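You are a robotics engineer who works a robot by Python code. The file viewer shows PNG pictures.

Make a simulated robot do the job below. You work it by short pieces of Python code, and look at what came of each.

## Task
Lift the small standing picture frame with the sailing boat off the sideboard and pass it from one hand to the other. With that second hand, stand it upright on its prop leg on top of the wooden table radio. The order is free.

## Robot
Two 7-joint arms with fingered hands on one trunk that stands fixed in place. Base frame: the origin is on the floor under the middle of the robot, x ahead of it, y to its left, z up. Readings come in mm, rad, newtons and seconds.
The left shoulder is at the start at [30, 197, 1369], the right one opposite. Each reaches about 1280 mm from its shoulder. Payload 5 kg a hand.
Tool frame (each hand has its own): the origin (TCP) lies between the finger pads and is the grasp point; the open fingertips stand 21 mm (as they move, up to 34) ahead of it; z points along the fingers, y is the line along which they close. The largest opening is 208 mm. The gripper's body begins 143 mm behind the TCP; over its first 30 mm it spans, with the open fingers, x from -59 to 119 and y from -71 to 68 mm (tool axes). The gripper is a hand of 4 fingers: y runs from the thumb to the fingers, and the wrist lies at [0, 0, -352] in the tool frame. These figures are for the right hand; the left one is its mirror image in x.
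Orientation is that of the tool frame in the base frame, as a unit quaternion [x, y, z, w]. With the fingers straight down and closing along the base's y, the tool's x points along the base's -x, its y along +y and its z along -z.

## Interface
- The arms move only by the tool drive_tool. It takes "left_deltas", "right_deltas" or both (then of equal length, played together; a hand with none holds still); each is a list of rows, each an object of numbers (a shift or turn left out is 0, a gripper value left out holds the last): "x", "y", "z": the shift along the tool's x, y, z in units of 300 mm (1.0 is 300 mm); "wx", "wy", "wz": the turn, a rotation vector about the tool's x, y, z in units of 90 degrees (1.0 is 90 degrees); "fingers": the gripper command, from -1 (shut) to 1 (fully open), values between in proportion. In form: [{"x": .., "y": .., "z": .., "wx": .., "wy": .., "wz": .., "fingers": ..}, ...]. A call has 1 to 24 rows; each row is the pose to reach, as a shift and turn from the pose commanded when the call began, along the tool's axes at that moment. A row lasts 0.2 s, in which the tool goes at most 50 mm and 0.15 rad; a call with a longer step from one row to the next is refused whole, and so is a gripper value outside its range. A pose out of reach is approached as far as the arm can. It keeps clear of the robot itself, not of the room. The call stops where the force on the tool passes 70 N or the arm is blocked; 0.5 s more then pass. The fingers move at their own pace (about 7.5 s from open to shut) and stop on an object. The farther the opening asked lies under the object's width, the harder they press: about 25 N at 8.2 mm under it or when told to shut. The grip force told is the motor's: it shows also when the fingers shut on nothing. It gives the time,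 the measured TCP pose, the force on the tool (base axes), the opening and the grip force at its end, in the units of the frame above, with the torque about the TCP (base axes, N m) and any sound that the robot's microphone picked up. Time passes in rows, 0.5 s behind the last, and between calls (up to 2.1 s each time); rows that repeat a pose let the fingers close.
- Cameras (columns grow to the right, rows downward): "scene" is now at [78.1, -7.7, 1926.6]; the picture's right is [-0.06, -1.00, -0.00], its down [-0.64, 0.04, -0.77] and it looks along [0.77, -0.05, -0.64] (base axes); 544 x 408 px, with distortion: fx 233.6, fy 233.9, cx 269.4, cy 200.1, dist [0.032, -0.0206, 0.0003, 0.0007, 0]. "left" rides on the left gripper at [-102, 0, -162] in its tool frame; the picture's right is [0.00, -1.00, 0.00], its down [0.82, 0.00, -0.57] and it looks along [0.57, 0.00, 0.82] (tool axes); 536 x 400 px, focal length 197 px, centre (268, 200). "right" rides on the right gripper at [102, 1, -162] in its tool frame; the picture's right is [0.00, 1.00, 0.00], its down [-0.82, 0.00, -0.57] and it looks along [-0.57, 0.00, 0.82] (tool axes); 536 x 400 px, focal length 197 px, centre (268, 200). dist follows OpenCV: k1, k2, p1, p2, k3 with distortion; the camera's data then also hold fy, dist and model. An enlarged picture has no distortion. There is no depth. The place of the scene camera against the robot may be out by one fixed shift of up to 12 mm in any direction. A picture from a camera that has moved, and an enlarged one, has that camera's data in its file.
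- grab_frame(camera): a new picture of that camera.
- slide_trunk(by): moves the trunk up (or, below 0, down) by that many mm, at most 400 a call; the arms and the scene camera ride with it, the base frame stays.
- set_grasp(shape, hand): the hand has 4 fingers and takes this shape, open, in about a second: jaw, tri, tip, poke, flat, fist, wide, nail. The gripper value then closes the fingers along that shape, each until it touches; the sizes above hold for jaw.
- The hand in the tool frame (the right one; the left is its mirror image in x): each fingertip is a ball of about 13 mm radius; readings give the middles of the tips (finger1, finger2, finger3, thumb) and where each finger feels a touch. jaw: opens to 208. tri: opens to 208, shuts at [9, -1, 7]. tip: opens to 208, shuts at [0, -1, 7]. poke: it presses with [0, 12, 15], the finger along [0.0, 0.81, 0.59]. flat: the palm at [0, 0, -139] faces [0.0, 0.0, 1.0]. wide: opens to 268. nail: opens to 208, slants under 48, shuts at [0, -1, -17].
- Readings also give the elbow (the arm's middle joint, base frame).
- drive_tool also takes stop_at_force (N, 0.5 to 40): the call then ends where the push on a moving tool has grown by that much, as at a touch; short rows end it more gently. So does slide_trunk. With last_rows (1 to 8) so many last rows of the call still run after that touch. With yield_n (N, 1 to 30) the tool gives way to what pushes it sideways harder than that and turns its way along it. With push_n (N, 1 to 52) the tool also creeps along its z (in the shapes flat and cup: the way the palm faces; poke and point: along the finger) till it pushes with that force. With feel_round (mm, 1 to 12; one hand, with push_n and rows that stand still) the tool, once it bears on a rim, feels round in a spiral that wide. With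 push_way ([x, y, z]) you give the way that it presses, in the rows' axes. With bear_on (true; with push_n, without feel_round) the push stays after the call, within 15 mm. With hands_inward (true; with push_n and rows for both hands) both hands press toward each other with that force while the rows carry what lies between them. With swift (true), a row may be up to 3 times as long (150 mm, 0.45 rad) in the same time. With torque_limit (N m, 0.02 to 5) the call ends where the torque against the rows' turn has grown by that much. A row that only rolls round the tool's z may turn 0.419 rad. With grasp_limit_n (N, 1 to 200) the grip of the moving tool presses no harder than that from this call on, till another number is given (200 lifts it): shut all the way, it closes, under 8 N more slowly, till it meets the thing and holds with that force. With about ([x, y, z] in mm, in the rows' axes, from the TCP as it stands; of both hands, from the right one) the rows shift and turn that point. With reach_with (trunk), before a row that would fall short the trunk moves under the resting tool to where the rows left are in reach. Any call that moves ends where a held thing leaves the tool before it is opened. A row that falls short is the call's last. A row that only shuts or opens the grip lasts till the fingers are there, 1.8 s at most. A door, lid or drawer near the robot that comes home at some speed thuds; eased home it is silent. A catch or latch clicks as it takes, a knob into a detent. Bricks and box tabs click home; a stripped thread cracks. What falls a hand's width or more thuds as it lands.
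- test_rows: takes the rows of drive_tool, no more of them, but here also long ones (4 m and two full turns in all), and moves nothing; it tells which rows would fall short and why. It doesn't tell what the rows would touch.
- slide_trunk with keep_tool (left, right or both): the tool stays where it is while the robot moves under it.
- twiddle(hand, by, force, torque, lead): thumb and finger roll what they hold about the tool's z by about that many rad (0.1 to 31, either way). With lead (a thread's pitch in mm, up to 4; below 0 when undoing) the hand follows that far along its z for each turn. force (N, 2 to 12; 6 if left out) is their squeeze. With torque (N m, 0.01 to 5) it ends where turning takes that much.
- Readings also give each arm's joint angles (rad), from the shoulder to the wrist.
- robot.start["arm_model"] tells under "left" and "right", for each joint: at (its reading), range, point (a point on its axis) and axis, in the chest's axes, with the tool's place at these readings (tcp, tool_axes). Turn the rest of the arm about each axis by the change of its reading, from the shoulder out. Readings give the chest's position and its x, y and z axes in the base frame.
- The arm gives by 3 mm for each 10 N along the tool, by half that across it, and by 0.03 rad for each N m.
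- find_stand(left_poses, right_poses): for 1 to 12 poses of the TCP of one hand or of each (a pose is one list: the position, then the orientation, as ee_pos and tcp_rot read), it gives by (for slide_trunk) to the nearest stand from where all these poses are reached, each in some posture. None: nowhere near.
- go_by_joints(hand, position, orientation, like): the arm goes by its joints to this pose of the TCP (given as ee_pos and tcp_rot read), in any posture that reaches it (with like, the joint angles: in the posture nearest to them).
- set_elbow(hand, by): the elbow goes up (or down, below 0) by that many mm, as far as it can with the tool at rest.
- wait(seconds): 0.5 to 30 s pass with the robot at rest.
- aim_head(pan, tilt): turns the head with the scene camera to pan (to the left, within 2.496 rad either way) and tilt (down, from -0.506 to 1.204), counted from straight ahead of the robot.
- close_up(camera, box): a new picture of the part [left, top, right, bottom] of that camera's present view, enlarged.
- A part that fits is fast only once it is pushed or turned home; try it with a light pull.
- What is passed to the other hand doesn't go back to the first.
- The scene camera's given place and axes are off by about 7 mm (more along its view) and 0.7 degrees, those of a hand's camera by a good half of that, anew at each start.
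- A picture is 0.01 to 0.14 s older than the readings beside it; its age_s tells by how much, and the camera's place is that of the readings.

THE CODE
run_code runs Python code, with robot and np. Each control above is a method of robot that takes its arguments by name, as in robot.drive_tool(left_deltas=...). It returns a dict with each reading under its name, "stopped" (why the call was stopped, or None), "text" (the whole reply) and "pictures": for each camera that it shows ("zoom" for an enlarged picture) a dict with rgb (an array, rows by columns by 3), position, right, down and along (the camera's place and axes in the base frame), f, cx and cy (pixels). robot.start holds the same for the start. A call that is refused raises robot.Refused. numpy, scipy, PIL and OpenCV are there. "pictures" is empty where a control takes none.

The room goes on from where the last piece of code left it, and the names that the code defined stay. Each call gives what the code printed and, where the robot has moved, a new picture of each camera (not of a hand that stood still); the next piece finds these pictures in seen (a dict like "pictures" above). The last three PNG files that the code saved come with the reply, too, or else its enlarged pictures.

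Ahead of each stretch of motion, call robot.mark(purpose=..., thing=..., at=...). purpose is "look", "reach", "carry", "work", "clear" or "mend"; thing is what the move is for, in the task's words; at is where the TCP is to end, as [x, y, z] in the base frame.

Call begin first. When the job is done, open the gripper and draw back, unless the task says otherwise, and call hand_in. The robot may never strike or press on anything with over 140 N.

Request:
begin()

```text
The code runs in /workdir/runs/start0.
clock: 0.0
left_ee_pos: [729.7, 185.2, 1241.4]
left_tcp_rot: [0.0, 1.0, 0.0, 0.001]
left_force: [0.4, 0.7, 0.1]
left_moment: [-0.05, 0.01, 0.01]
left_opening: 207.9
left_gripper_force: 0.0
left_shape: jaw
left_fingertips: [[-36.8, 117.0, 8.5], [0.3, 117.1, 8.5], [37.2, 117.3, 8.2], [0.2, -120.3, 6.0]]
left_joint angles: [-0.155, 0.559, -0.044, 1.506, -0.358, 1.141, 1.85]
left_elbow: [317.7, 287.7, 1742.9]
right_ee_pos: [631.6, -444.8, 1289.1]
right_tcp_rot: [0.0, 1.0, 0.001, -0.001]
right_force: [0.3, 0.8, -0.3]
right_moment: [-0.02, 0.01, 0.02]
right_opening: 207.9
right_gripper_force: 0.0
right_shape: jaw
right_fingertips: [[37.1, 116.2, 9.0], [0.0, 116.4, 9.1], [-37.1, 116.0, 9.1], [-0.1, -119.1, 6.0]]
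right_joint angles: [0.314, 0.295, 0.108, 1.602, -0.401, 1.194, -1.642]
right_elbow: [201.4, -396.7, 1770.4]
trunk travel left (down, up): [-222.0, 268.0]
chest position: [4.9, -1.3, 1367.9]
chest axes: [[1.0, 0.0, -0.0039], [0.0, 1.0, 0.0008], [0.0039, -0.0008, 1.0]]
head pan, tilt: [-0.063, 0.688]
at 0 s; pictures: scene, right, left
```

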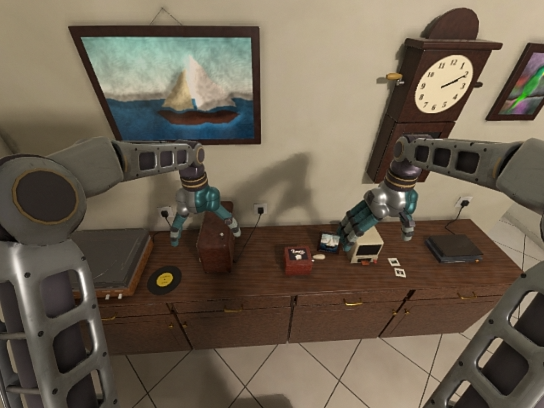

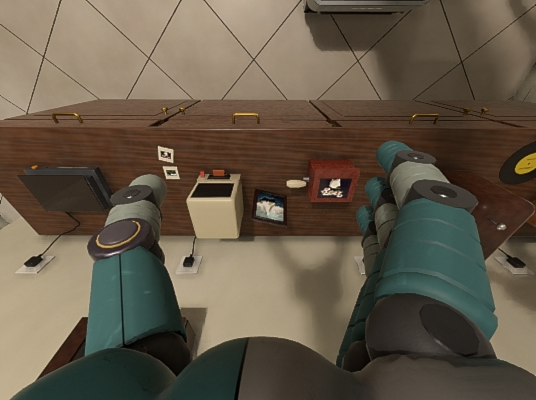

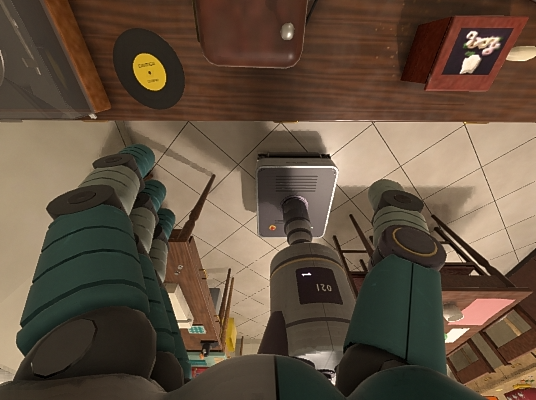

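```python
import numpy as np, json
from PIL import Image
print({k:v for k,v in robot.start.items() if k not in('pictures','text')})
for k,p in robot.start['pictures'].items():
    print(k,{a:b for a,b in p.items() if a!='rgb'})
z1=robot.close_up(camera='scene',box=[290,210,390,285])['pictures']['zoom']
z2=robot.close_up(camera='scene',box=[165,200,275,282])['pictures']['zoom']
z3=robot.close_up(camera='right',box=[225,170,325,245])['pictures']['zoom']
for z in (z1,z2,z3): print({a:b for a,b in z.items() if a!='rgb'}, z['rgb'].shape)
```

```text
{'stopped': None, 'clock': 0.0, 'left_ee_pos': [729.7, 185.2, 1241.4], 'left_tcp_rot': [0.0, 1.0, 0.0, 0.001], 'left_force': [0.4, 0.7, 0.1], 'left_moment': [-0.05, 0.01, 0.01], 'left_opening': 207.9, 'left_gripper_force': 0.0, 'left_shape': 'jaw', 'left_fingertips': [[-36.8, 117.0, 8.5], [0.3, 117.1, 8.5], [37.2, 117.3, 8.2], [0.2, -120.3, 6.0]], 'left_joint angles': [-0.155, 0.559, -0.044, 1.506, -0.358, 1.141, 1.85], 'left_elbow': [317.7, 287.7, 1742.9], 'right_ee_pos': [631.6, -444.8, 1289.1], 'right_tcp_rot': [0.0, 1.0, 0.001, -0.001], 'right_force': [0.3, 0.8, -0.3], 'right_moment': [-0.02, 0.01, 0.02], 'right_opening': 207.9, 'right_gripper_force': 0.0, 'right_shape': 'jaw', 'right_fingertips': [[37.1, 116.2, 9.0], [0.0, 116.4, 9.1], [-37.1, 116.0, 9.1], [-0.1, -119.1, 6.0]], 'right_joint angles': [0.314, 0.295, 0.108, 1.602, -0.401, 1.194, -1.642], 'right_elbow': [201.4, -396.7, 1770.4], 'trunk travel left (down, up)': [-222.0, 268.0], 'chest position': [4.9, -1.3, 1367.9], 'chest axes': [[1.0, 0.0, -0.0039], [0.0, 1.0, 0.0008], [0.0039, -0.0008, 1.0]], 'head pan, tilt': [-0.063, 0.688], 'arm_model': {'left': {'at': [-0.15603, 0.55851, -0.04363, 1.50692, -0.35832, 1.14162, 1.84987], 'range': [[-2.25147, 2.25147], [-1.46608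, 2.05949], [-2.56563, 2.56563], [0.03491, 2.56563], [-2.86234, 2.86234], [-2.00713, 2.00713], [-3.00197, 3.00197]], 'point': [[25.3, 136.8, -165.5], [24.6, 197.9, 1.7], [99.3, 228.6, 120.3], [309.9, 288.9, 377.2], [453.9, 263.4, 356.2], [717.3, 188.1, 233.1], [717.8, 188.0, 163.1]], 'axis': [[-0.0037, 0.3436, 0.9391], [0.1567, 0.9277, -0.3388], [-0.5202, -0.2141, -0.8268], [0.1199, 0.9402, -0.3189], [-0.8771, 0.2508, 0.4097], [0.2755, 0.9613, 0.0011], [-0.0071, 0.0008, 1.0]], 'slides': [False, False, False, False, False, False, False], 'tcp': [719.8, 187.8, -119.0], 'tool_axes': [[-1.0, -0.0001, -0.0071], [-0.0001, 1.0, -0.0008], [0.0071, -0.0008, -1.0]]}, 'right': {'at': [0.31416, 0.29514, 0.10891, 1.60291, -0.4023, 1.19468, -1.64253], 'range': [[-2.25147, 2.25147], [-1.46608, 2.05949], [-2.56563, 2.56563], [0.03491, 2.56563], [-2.86234, 2.86234], [-2.00713, 2.00713], [-3.00197, 3.00197]], 'point': [[25.3, -134.9, -165.3], [24.6, -195.8, 2.0], [63.8, -254.9, 126.7], [195.8, -396.3, 403.5], [340.3, -423.6, 389.5], [619.7, -443.7, 281.1], [620.2, -443.7, 211.1]], 'axis': [[0.0037, 0.3422, -0.9396], [0.3078, 0.8936, 0.3266], [0.2732, -0.4119, 0.8693], [0.2069, 0.9077, 0.365], [0.9302, -0.0669, -0.3609], [0.0716, 0.9974, -0.0001], [0.0069, -0.0006, -1.0]], 'slides': [False, False, False, False, False, False, False], 'tcp': [622.1, -443.9, -71.1], 'tool_axes': [[-1.0, -0.0001, -0.0069], [-0.0001, 1.0, -0.0006], [0.0069, -0.0006, -1.0]]}}}
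scene {'position': array([  78.1,   -7.7, 1926.6]), 'right': array([-6.210e-02, -9.981e-01, -5.000e-04]), 'down': array([-0.6368,  0.04  , -0.77  ]), 'along': array([ 0.7685, -0.0475, -0.638 ]), 'f': 233.6, 'cx': 269.4, 'cy': 200.1, 'fy': 233.9, 'dist': array([ 0.032 , -0.0206,  0.0003,  0.0007,  0.    ]), 'model': 'radial', 'age_s': 0.036}
right {'position': array([ 531.2, -444. , 1451.2]), 'right': array([0.0066, 1.    , 0.0028]), 'down': array([ 0.8209, -0.0071,  0.571 ]), 'along': array([ 0.571 , -0.0015, -0.8209]), 'f': 196.6, 'cx': 268.0, 'cy': 200.0, 'age_s': 0.016}
left {'position': array([ 830.2,  186.7, 1402.8]), 'right': array([ 4.2e-03, -1.0e+00,  8.0e-04]), 'down': array([-0.8196, -0.0031,  0.5729]), 'along': array([-0.5729, -0.0032, -0.8196]), 'f': 196.6, 'cx': 268.0, 'cy': 200.0, 'age_s': 0.024}
{'position': array([  78.1,   -7.7, 1926.6]), 'right': array([-6.210e-02, -9.981e-01, -5.000e-04]), 'down': array([-0.6368,  0.04  , -0.77  ]), 'along': array([ 0.7685, -0.0475, -0.638 ]), 'f': 1281.0, 'cx': -112.3, 'cy': -53.5, 'age_s': 0.036} (410, 544, 3)
{'position': array([  78.1,   -7.7, 1926.6]), 'right': array([-6.210e-02, -9.981e-01, -5.000e-04]), 'down': array([-0.6368,  0.04  , -0.77  ]), 'along': array([ 0.7685, -0.0475, -0.638 ]), 'f': 1160.8, 'cx': 516.3, 'cy': 2.6, 'age_s': 0.036} (410, 544, 3)
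{'position': array([ 531.2, -444. , 1451.2]), 'right': array([0.0066, 1.    , 0.0028]), 'down': array([ 0.8209, -0.0071,  0.571 ]), 'along': array([ 0.571 , -0.0015, -0.8209]), 'f': 1048.4, 'cx': 230.7, 'cy': 160.0, 'age_s': 0.016} (400, 536, 3)
at 0 s; pictures: 002_zoom.png, 003_zoom.png, 004_zoom.png
```

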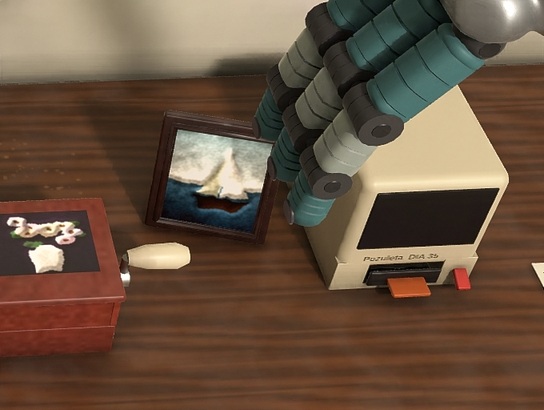

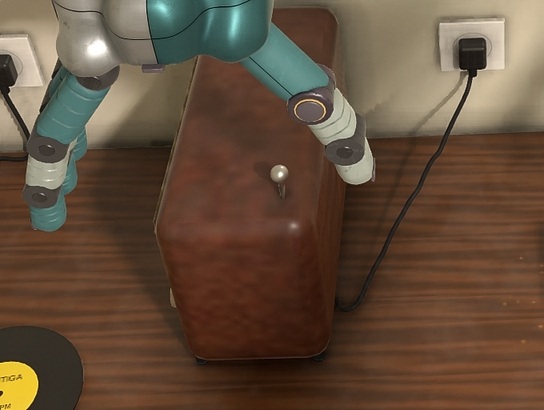

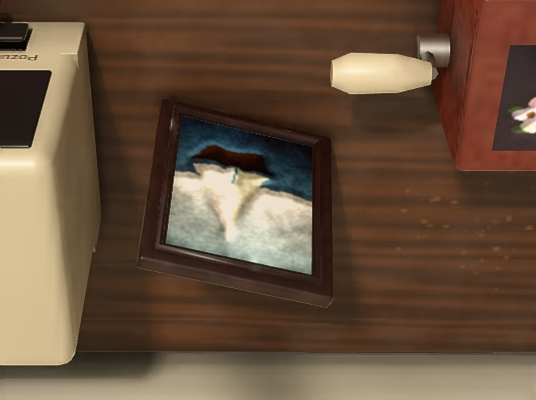

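```python
import cv2
from scipy.spatial.transform import Rotation as Rot
np.set_printoptions(precision=3,suppress=True,linewidth=150)
def ray(p,u,v):
    if 'dist' in p:
        K=np.array([[p['f'],0,p['cx']],[0,p.get('fy',p['f']),p['cy']],[0,0,1]])
        x,y=cv2.undistortPoints(np.array([[[u,v]]],float),K,np.array(p['dist']))[0,0]
    else: x=(u-p['cx'])/p['f']; y=(v-p['cy'])/p['f']
    d=np.array(p['along'])+x*np.array(p['right'])+y*np.array(p['down'])
    return np.array(p['position'],float),d/np.linalg.norm(d)
def tri(*obs):
    A=np.zeros((3,3));b=np.zeros(3);R=[]
    for p,u,v in obs:
        o,d=ray(p,u,v);M=np.eye(3)-np.outer(d,d);A+=M;b+=M@o;R.append((o,M))
    X=np.linalg.solve(A,b)
    return X,[round(float(np.linalg.norm(M@(X-o))),1) for o,M in R]
def onz(p,u,v,z):
    o,d=ray(p,u,v);return o+d*(z-o[2])/d[2]
def proj(p,X):
    X=np.atleast_2d(X)-p['position']
    c=np.stack([X@p['right'],X@p['down'],X@p['along']],1)
    if 'dist' in p:
        K=np.array([[p['f'],0,p['cx']],[0,p.get('fy',p['f']),p['cy']],[0,0,1]])
        return cv2.projectPoints(c,np.zeros(3),np.zeros(3),K,np.array(p['dist']))[0][:,0]
    return np.stack([p['cx']+p['f']*c[:,0]/c[:,2],p['cy']+p['f']*c[:,1]/c[:,2]],1)
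def zoom(cam,box): return robot.close_up(camera=cam,box=[int(b) for b in box])['pictures']['zoom']
def show(p,name,s=2,gamma=0.7,pts=None):
    im=(255*(p['rgb']/255.)**gamma).astype(np.uint8)
    im=cv2.resize(im,None,fx=s,fy=s,interpolation=cv2.INTER_CUBIC)
    if pts is not None:
        for u,v in proj(p,pts): cv2.circle(im,(int(round((u+.5)*s-.5)),int(round((v+.5)*s-.5))),3,(0,255,0),1)
    Image.fromarray(im).save(name)
zs=zoom('scene',[300,222,356,264]); zr=zoom('right',[240,184,302,230])
show(zs,'a.png');show(zr,'b.png')
zr2=zoom('right',[416,140,536,270]);show(zr2,'c.png')
print(zs['rgb'].shape,zr['rgb'].shape,zr2['rgb'].shape)
```

```text
(410, 544, 3) (400, 536, 3) (400, 536, 3)
at 0 s; pictures: a.png, b.png, c.png
```

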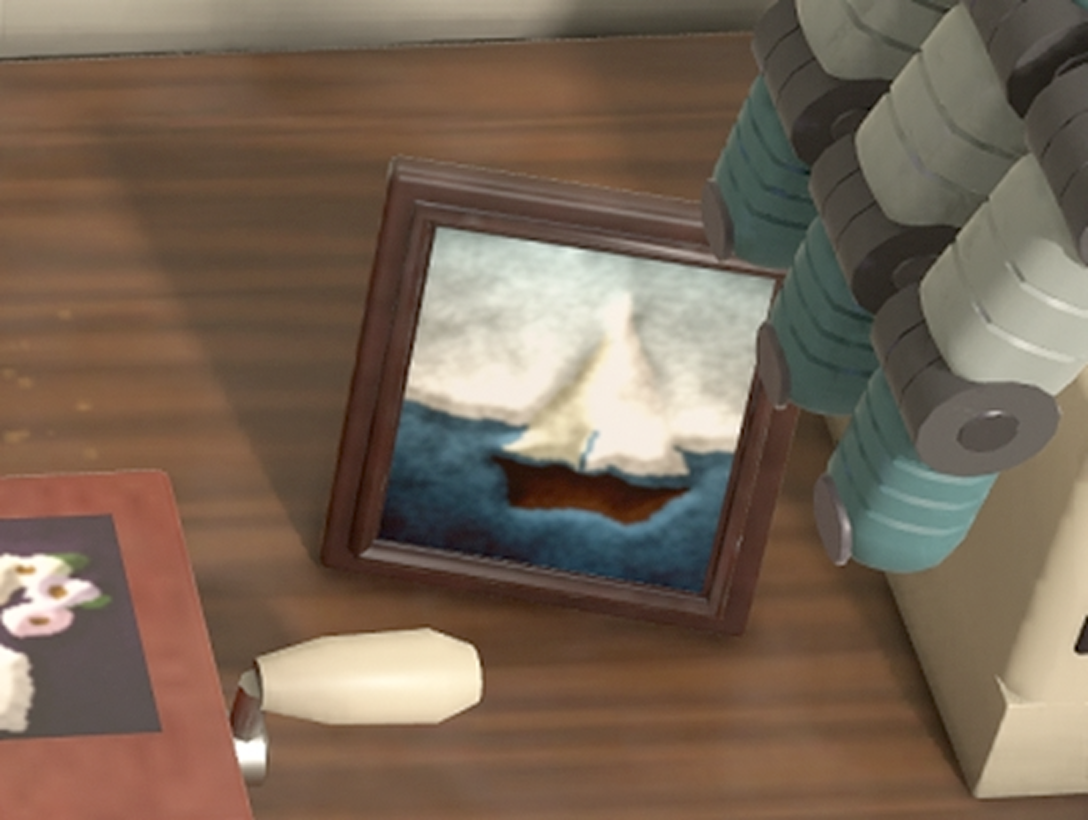

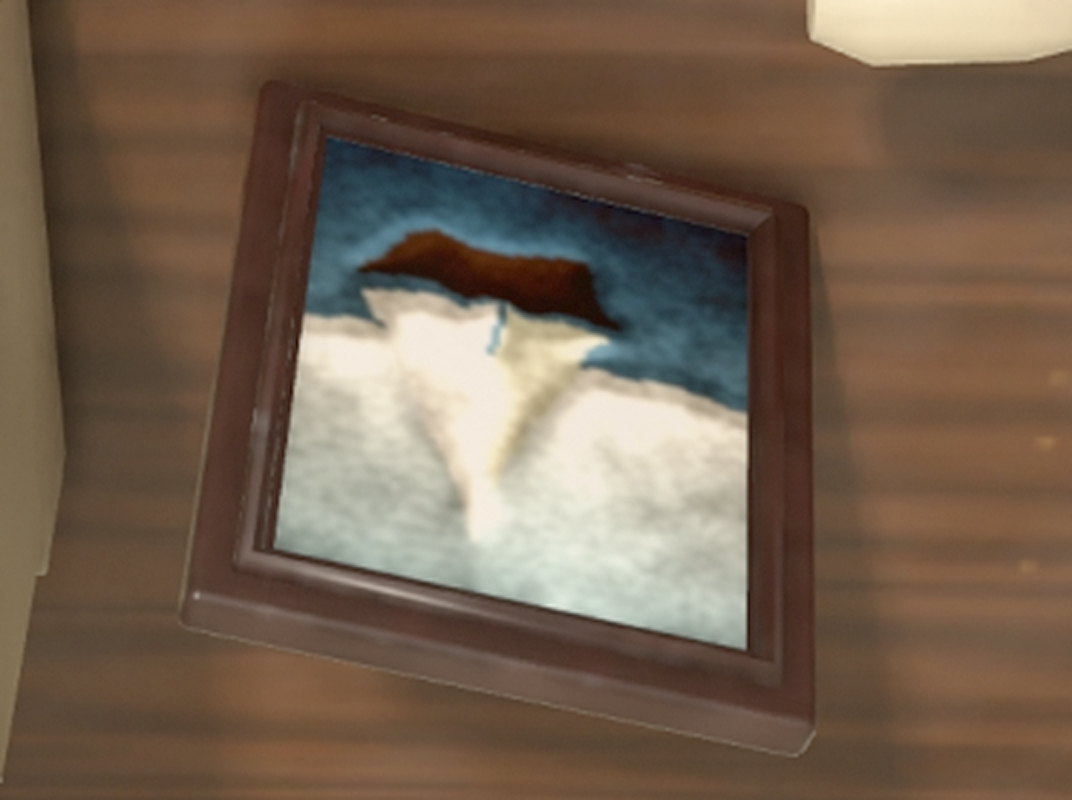

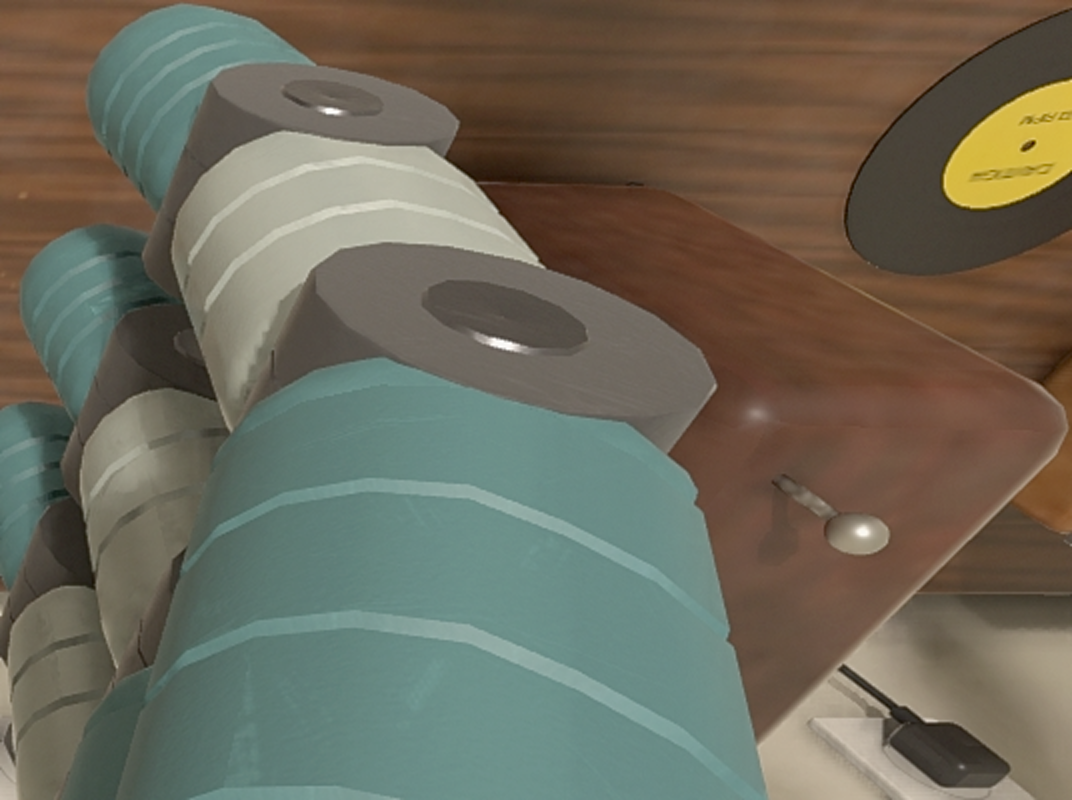

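```python
def h(p,u,v,s=2): return (p,(u+.5)/s-.5,(v+.5)/s-.5)
P={}
for n,a,b in [('picTL',(436,227),(747,650)),('picTR',(774,280),(275,548)),('picBL',(378,539),(748,238)),('picBR',(704,594),(329,138)),
 ('BL',(320,564),(808,207)),('BR',(745,634),(264,83)),('TLf',(391,176),(814,722)),('TLb',(396,156),(802,755))]:
    P[n],e=tri(h(zs,*a),h(zr,*b));print(n,P[n],e)
for a,b in [('picTL','picTR'),('picBL','picBR'),('picTL','picBL'),('picTR','picBR'),('BL','BR'),('TLf','BL'),('TLb','TLf')]:
    print(a,b,P[a]-P[b],np.linalg.norm(P[a]-P[b]))
zl=zoom('left',[180,0,330,112]);show(zl,'a.png')
zs2=zoom('scene',[180,200,260,285]);show(zs2,'b.png')
S=robot.start['pictures']
print('ball',tri((z2,279,173),h(zr2,857,533),(S['left'],287.5,31.5)))
print('rec',tri((S['scene'],164,279.5),h(zr2,1028,146),(S['left'],149.5,73)))
print('rec',tri(h(zr2,1028,146),(S['left'],149.5,73)))
```

```text
picTL [1027.417 -387.288  869.28 ] [8.2, 8.2]
picTR [1014.327 -493.651  850.109] [7.1, 7.1]
picBL [1004.936 -380.361  741.89 ] [6.3, 6.3]
picBR [ 986.129 -485.516  726.421] [4.7, 4.7]
BL [1006.883 -363.868  726.571] [5.5, 5.5]
BR [ 983.87  -502.676  705.391] [3.7, 3.7]
TLf [1035.13  -373.     884.891] [8.1, 8.1]
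TLb [1040.964 -375.543  888.355] [8.7, 8.7]
picTL picTR [ 13.09  106.362  19.172] 108.86629911946281
picBL picBR [ 18.807 105.155  15.469] 107.93746178500712
picTL picBL [ 22.482  -6.927 127.39 ] 129.54430253633296
picTR picBR [ 28.199  -8.135 123.687] 127.12153777473159
BL BR [ 23.013 138.808  21.18 ] 142.28808241538698
TLf BL [ 28.246  -9.132 158.32 ] 161.07923319856388
TLb TLf [ 5.835 -2.543  3.464] 7.246132401591885
ball (array([ 870.912,  166.858, 1069.46 ]), [12.9, 14.6, 9.4])
rec (array([817.879, 502.391, 794.045]), [12.5, 17.9, 13.4])
rec (array([817.072, 475.994, 817.517]), [11.0, 11.0])
at 0 s; pictures: a.png, b.png
```

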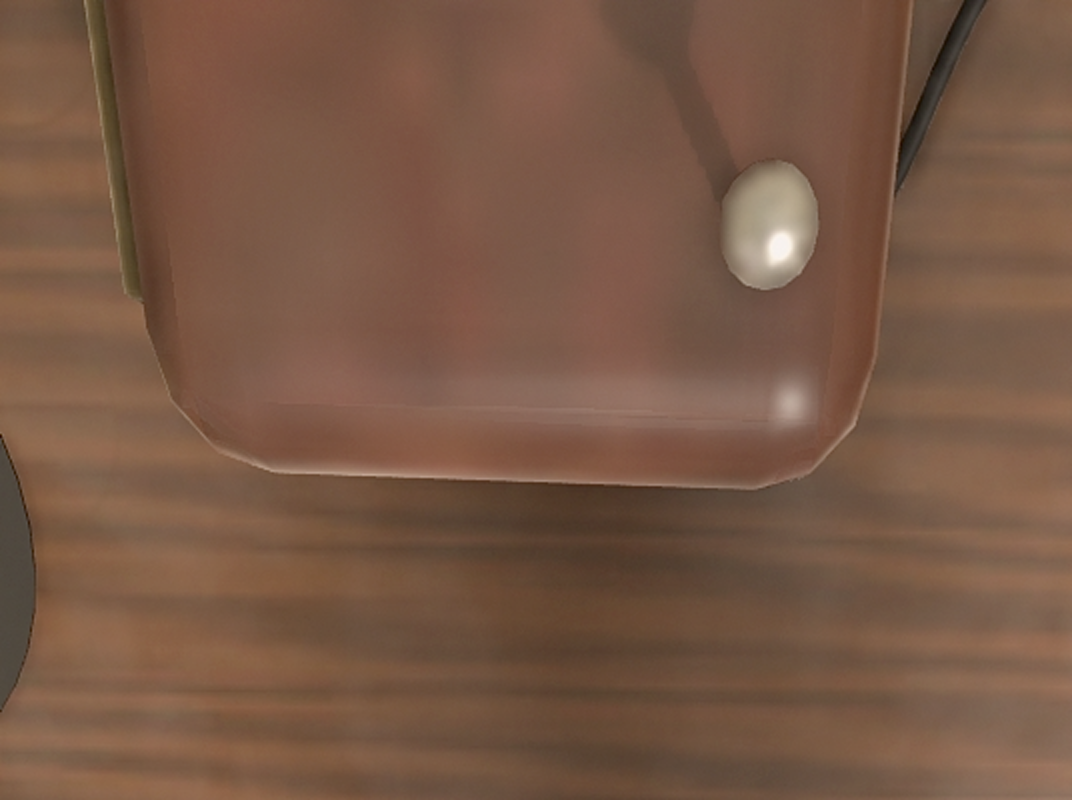

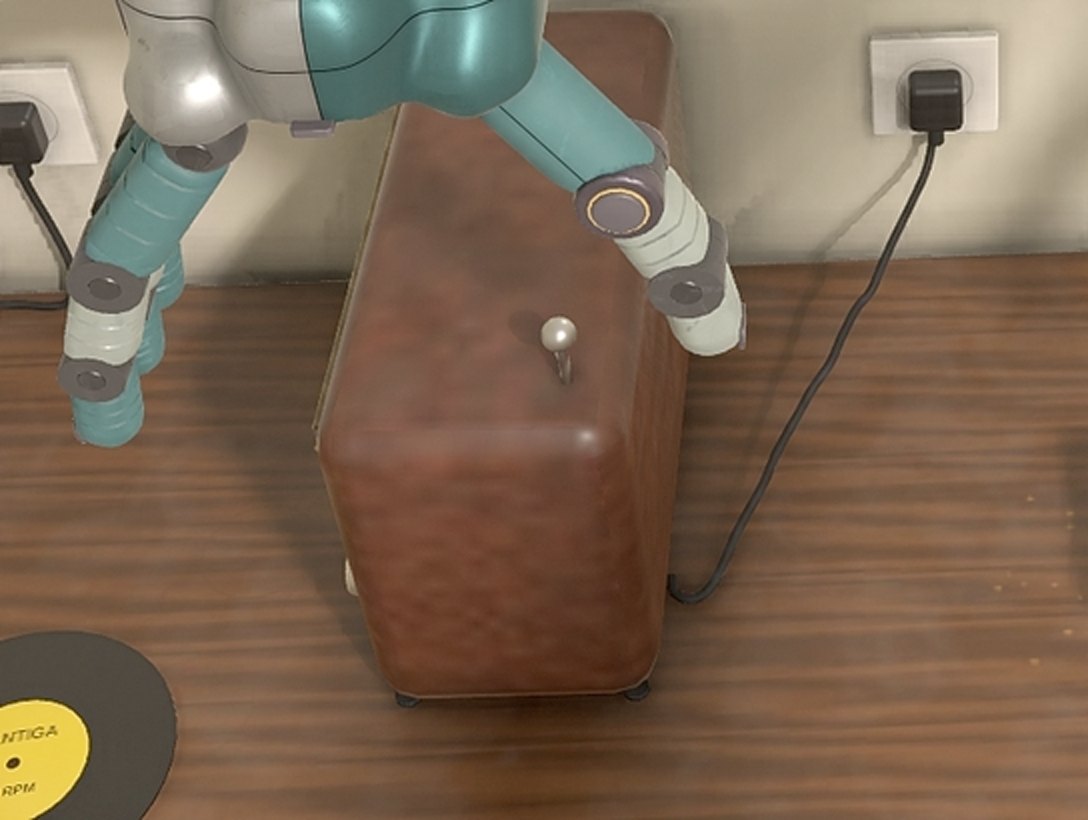

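```python
mS=zoom('scene',[275,238,331,280]); mR=zoom('right',[282,148,362,208]); mL=zoom('left',[396,0,536,105])
show(mS,'a.png');show(mR,'b.png');show(mL,'c.png')
```

```text
at 0 s; pictures: a.png, b.png, c.png
```

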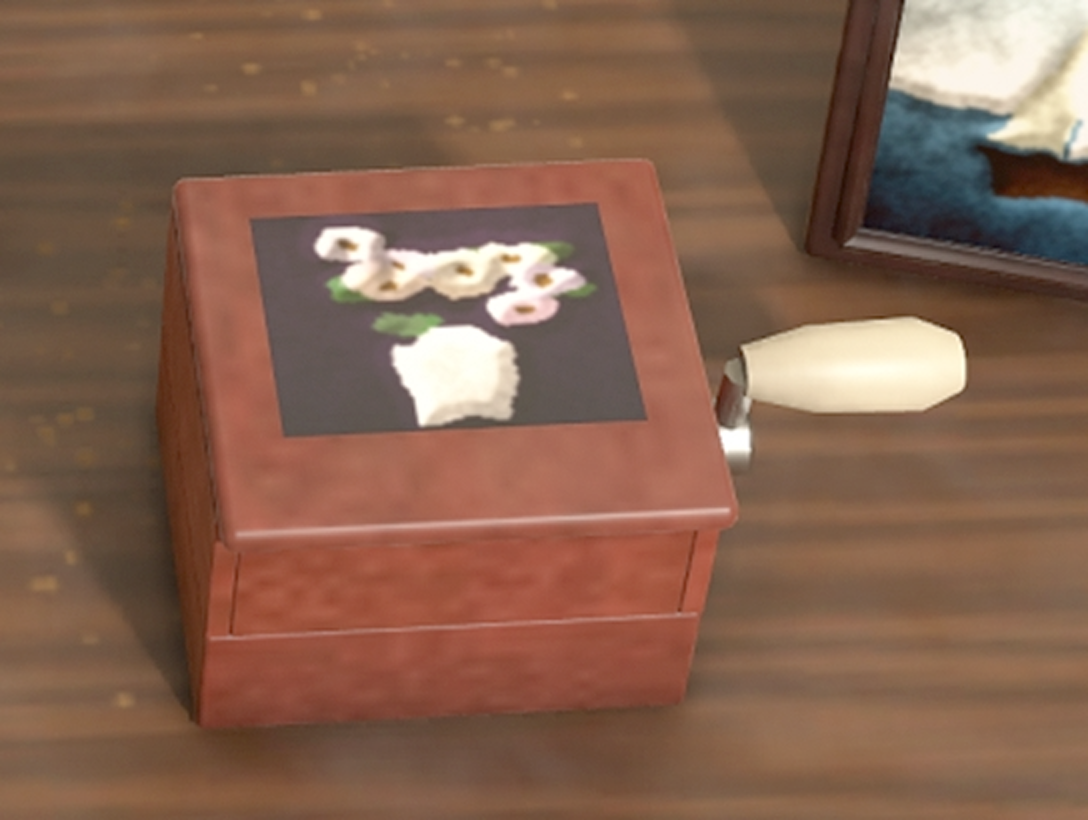

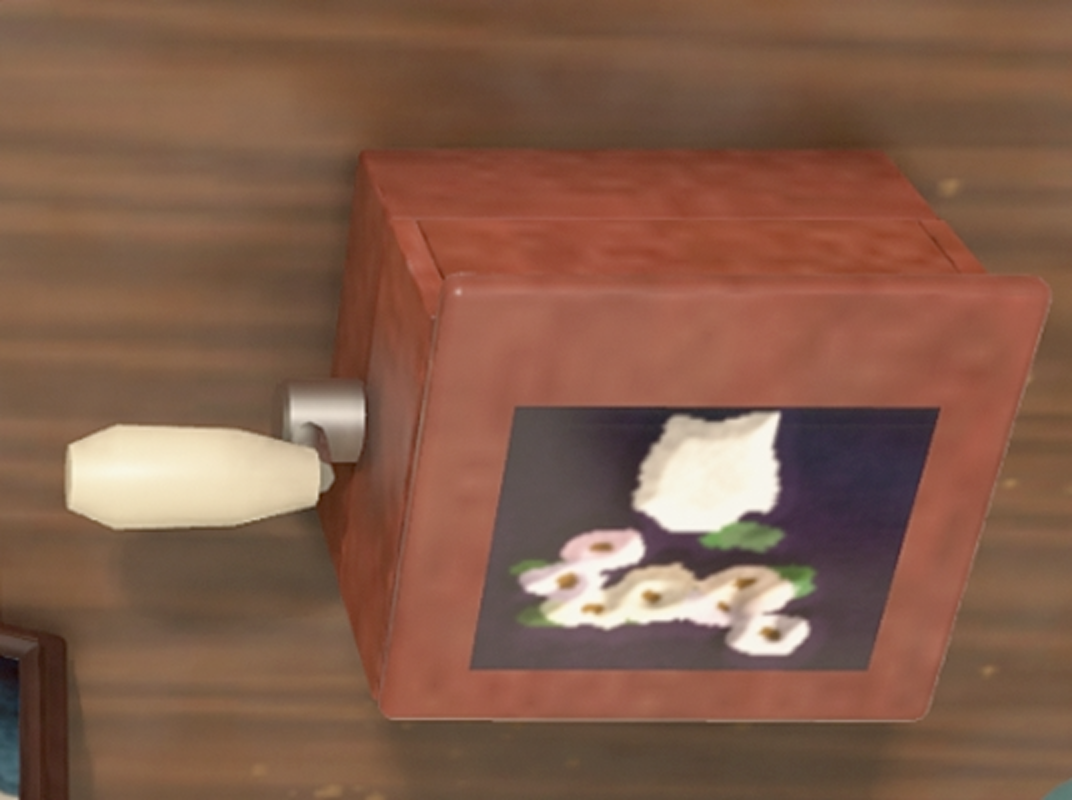

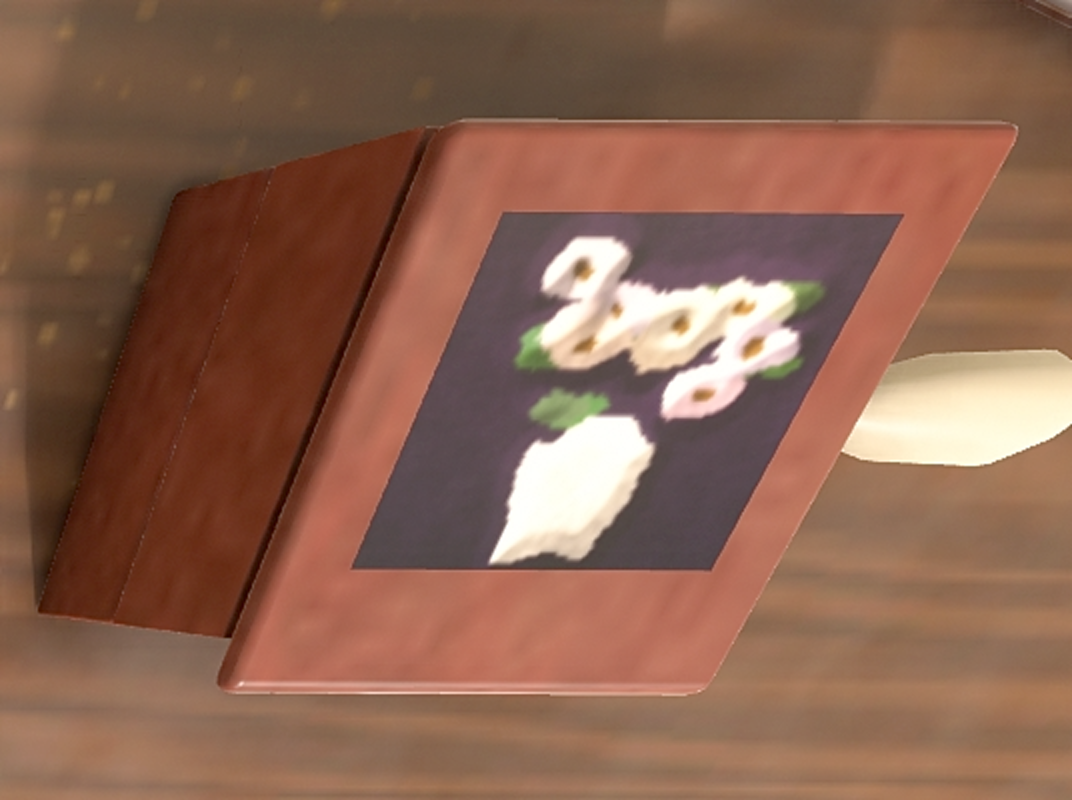

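```python
vS=zoom('scene',[340,222,420,282]); vR=zoom('right',[130,140,264,240]); rL=zoom('left',[90,20,210,110])
show(vS,'a.png');show(vR,'b.png');show(rL,'c.png')
```

```text
at 0 s; pictures: a.png, b.png, c.png
```

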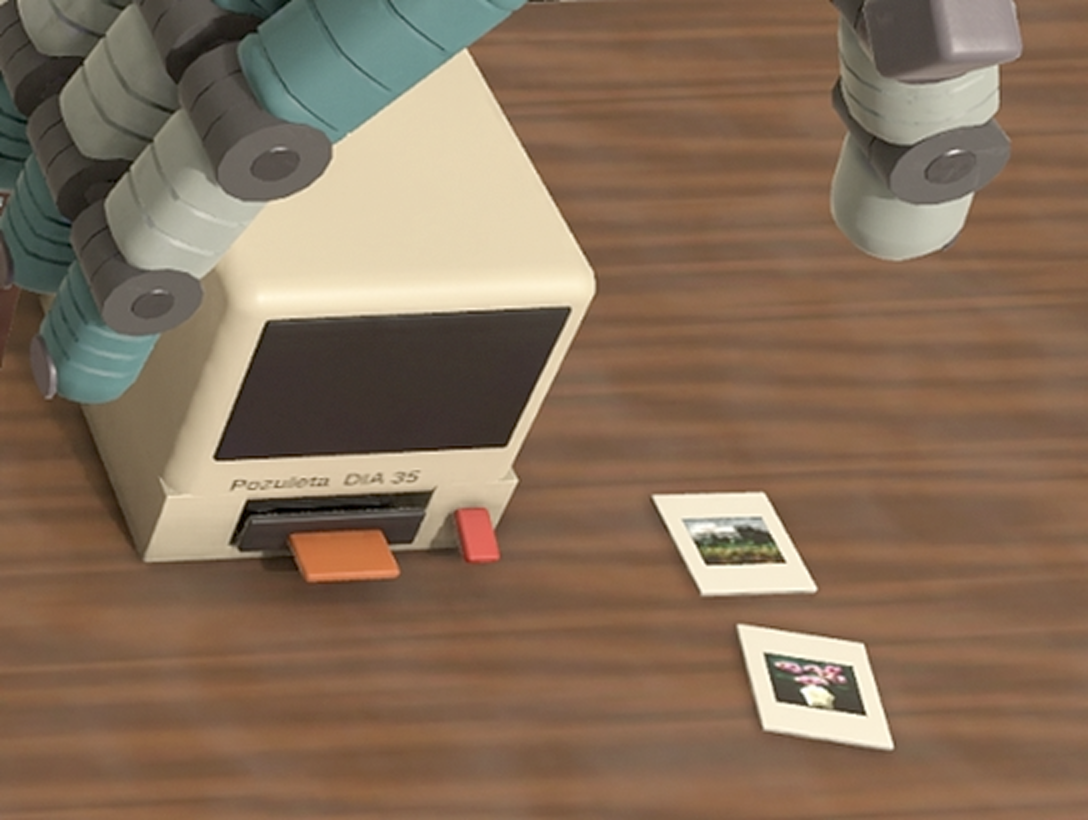

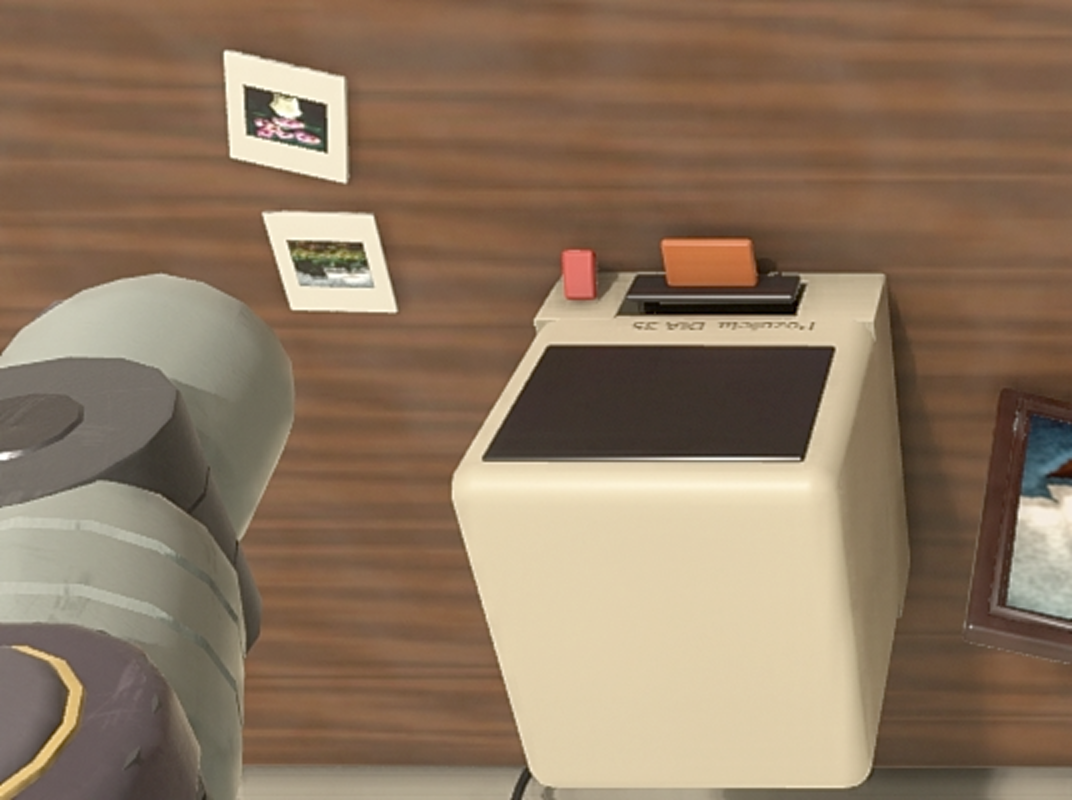

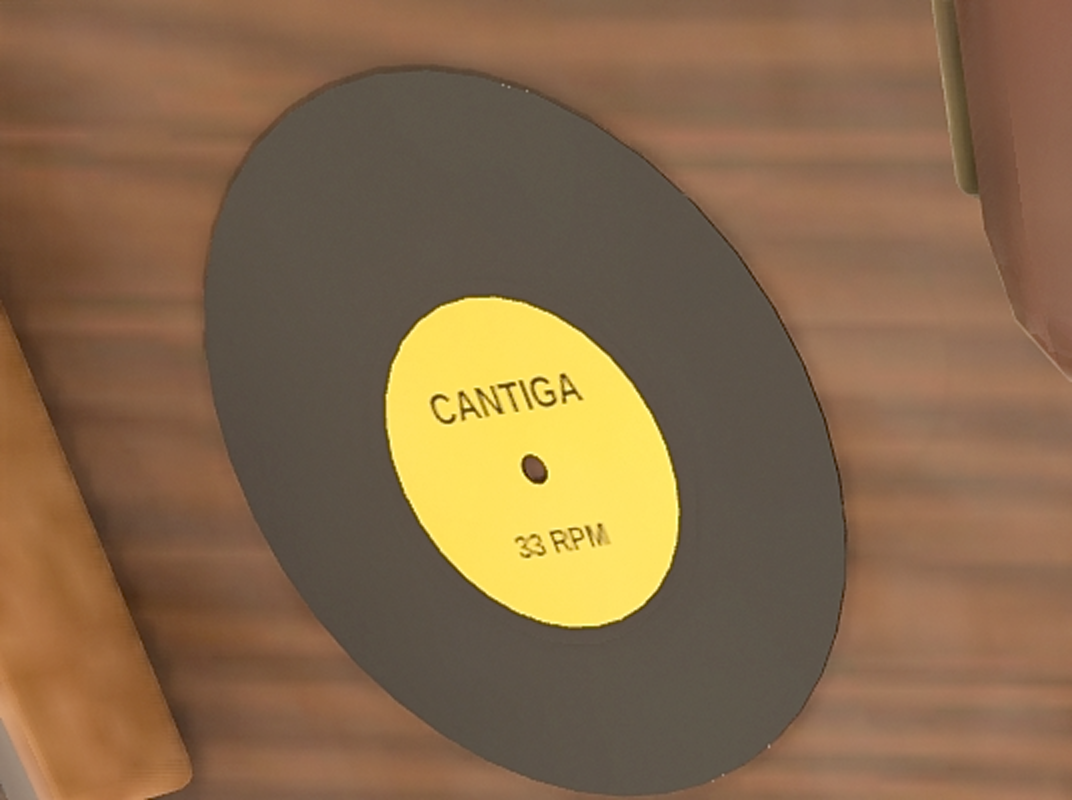

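```python
show(S['scene'],'a.png',3);show(S['right'],'b.png',3);show(S['left'],'c.png',3)
```

```text
at 0 s; pictures: a.png, b.png, c.png
```

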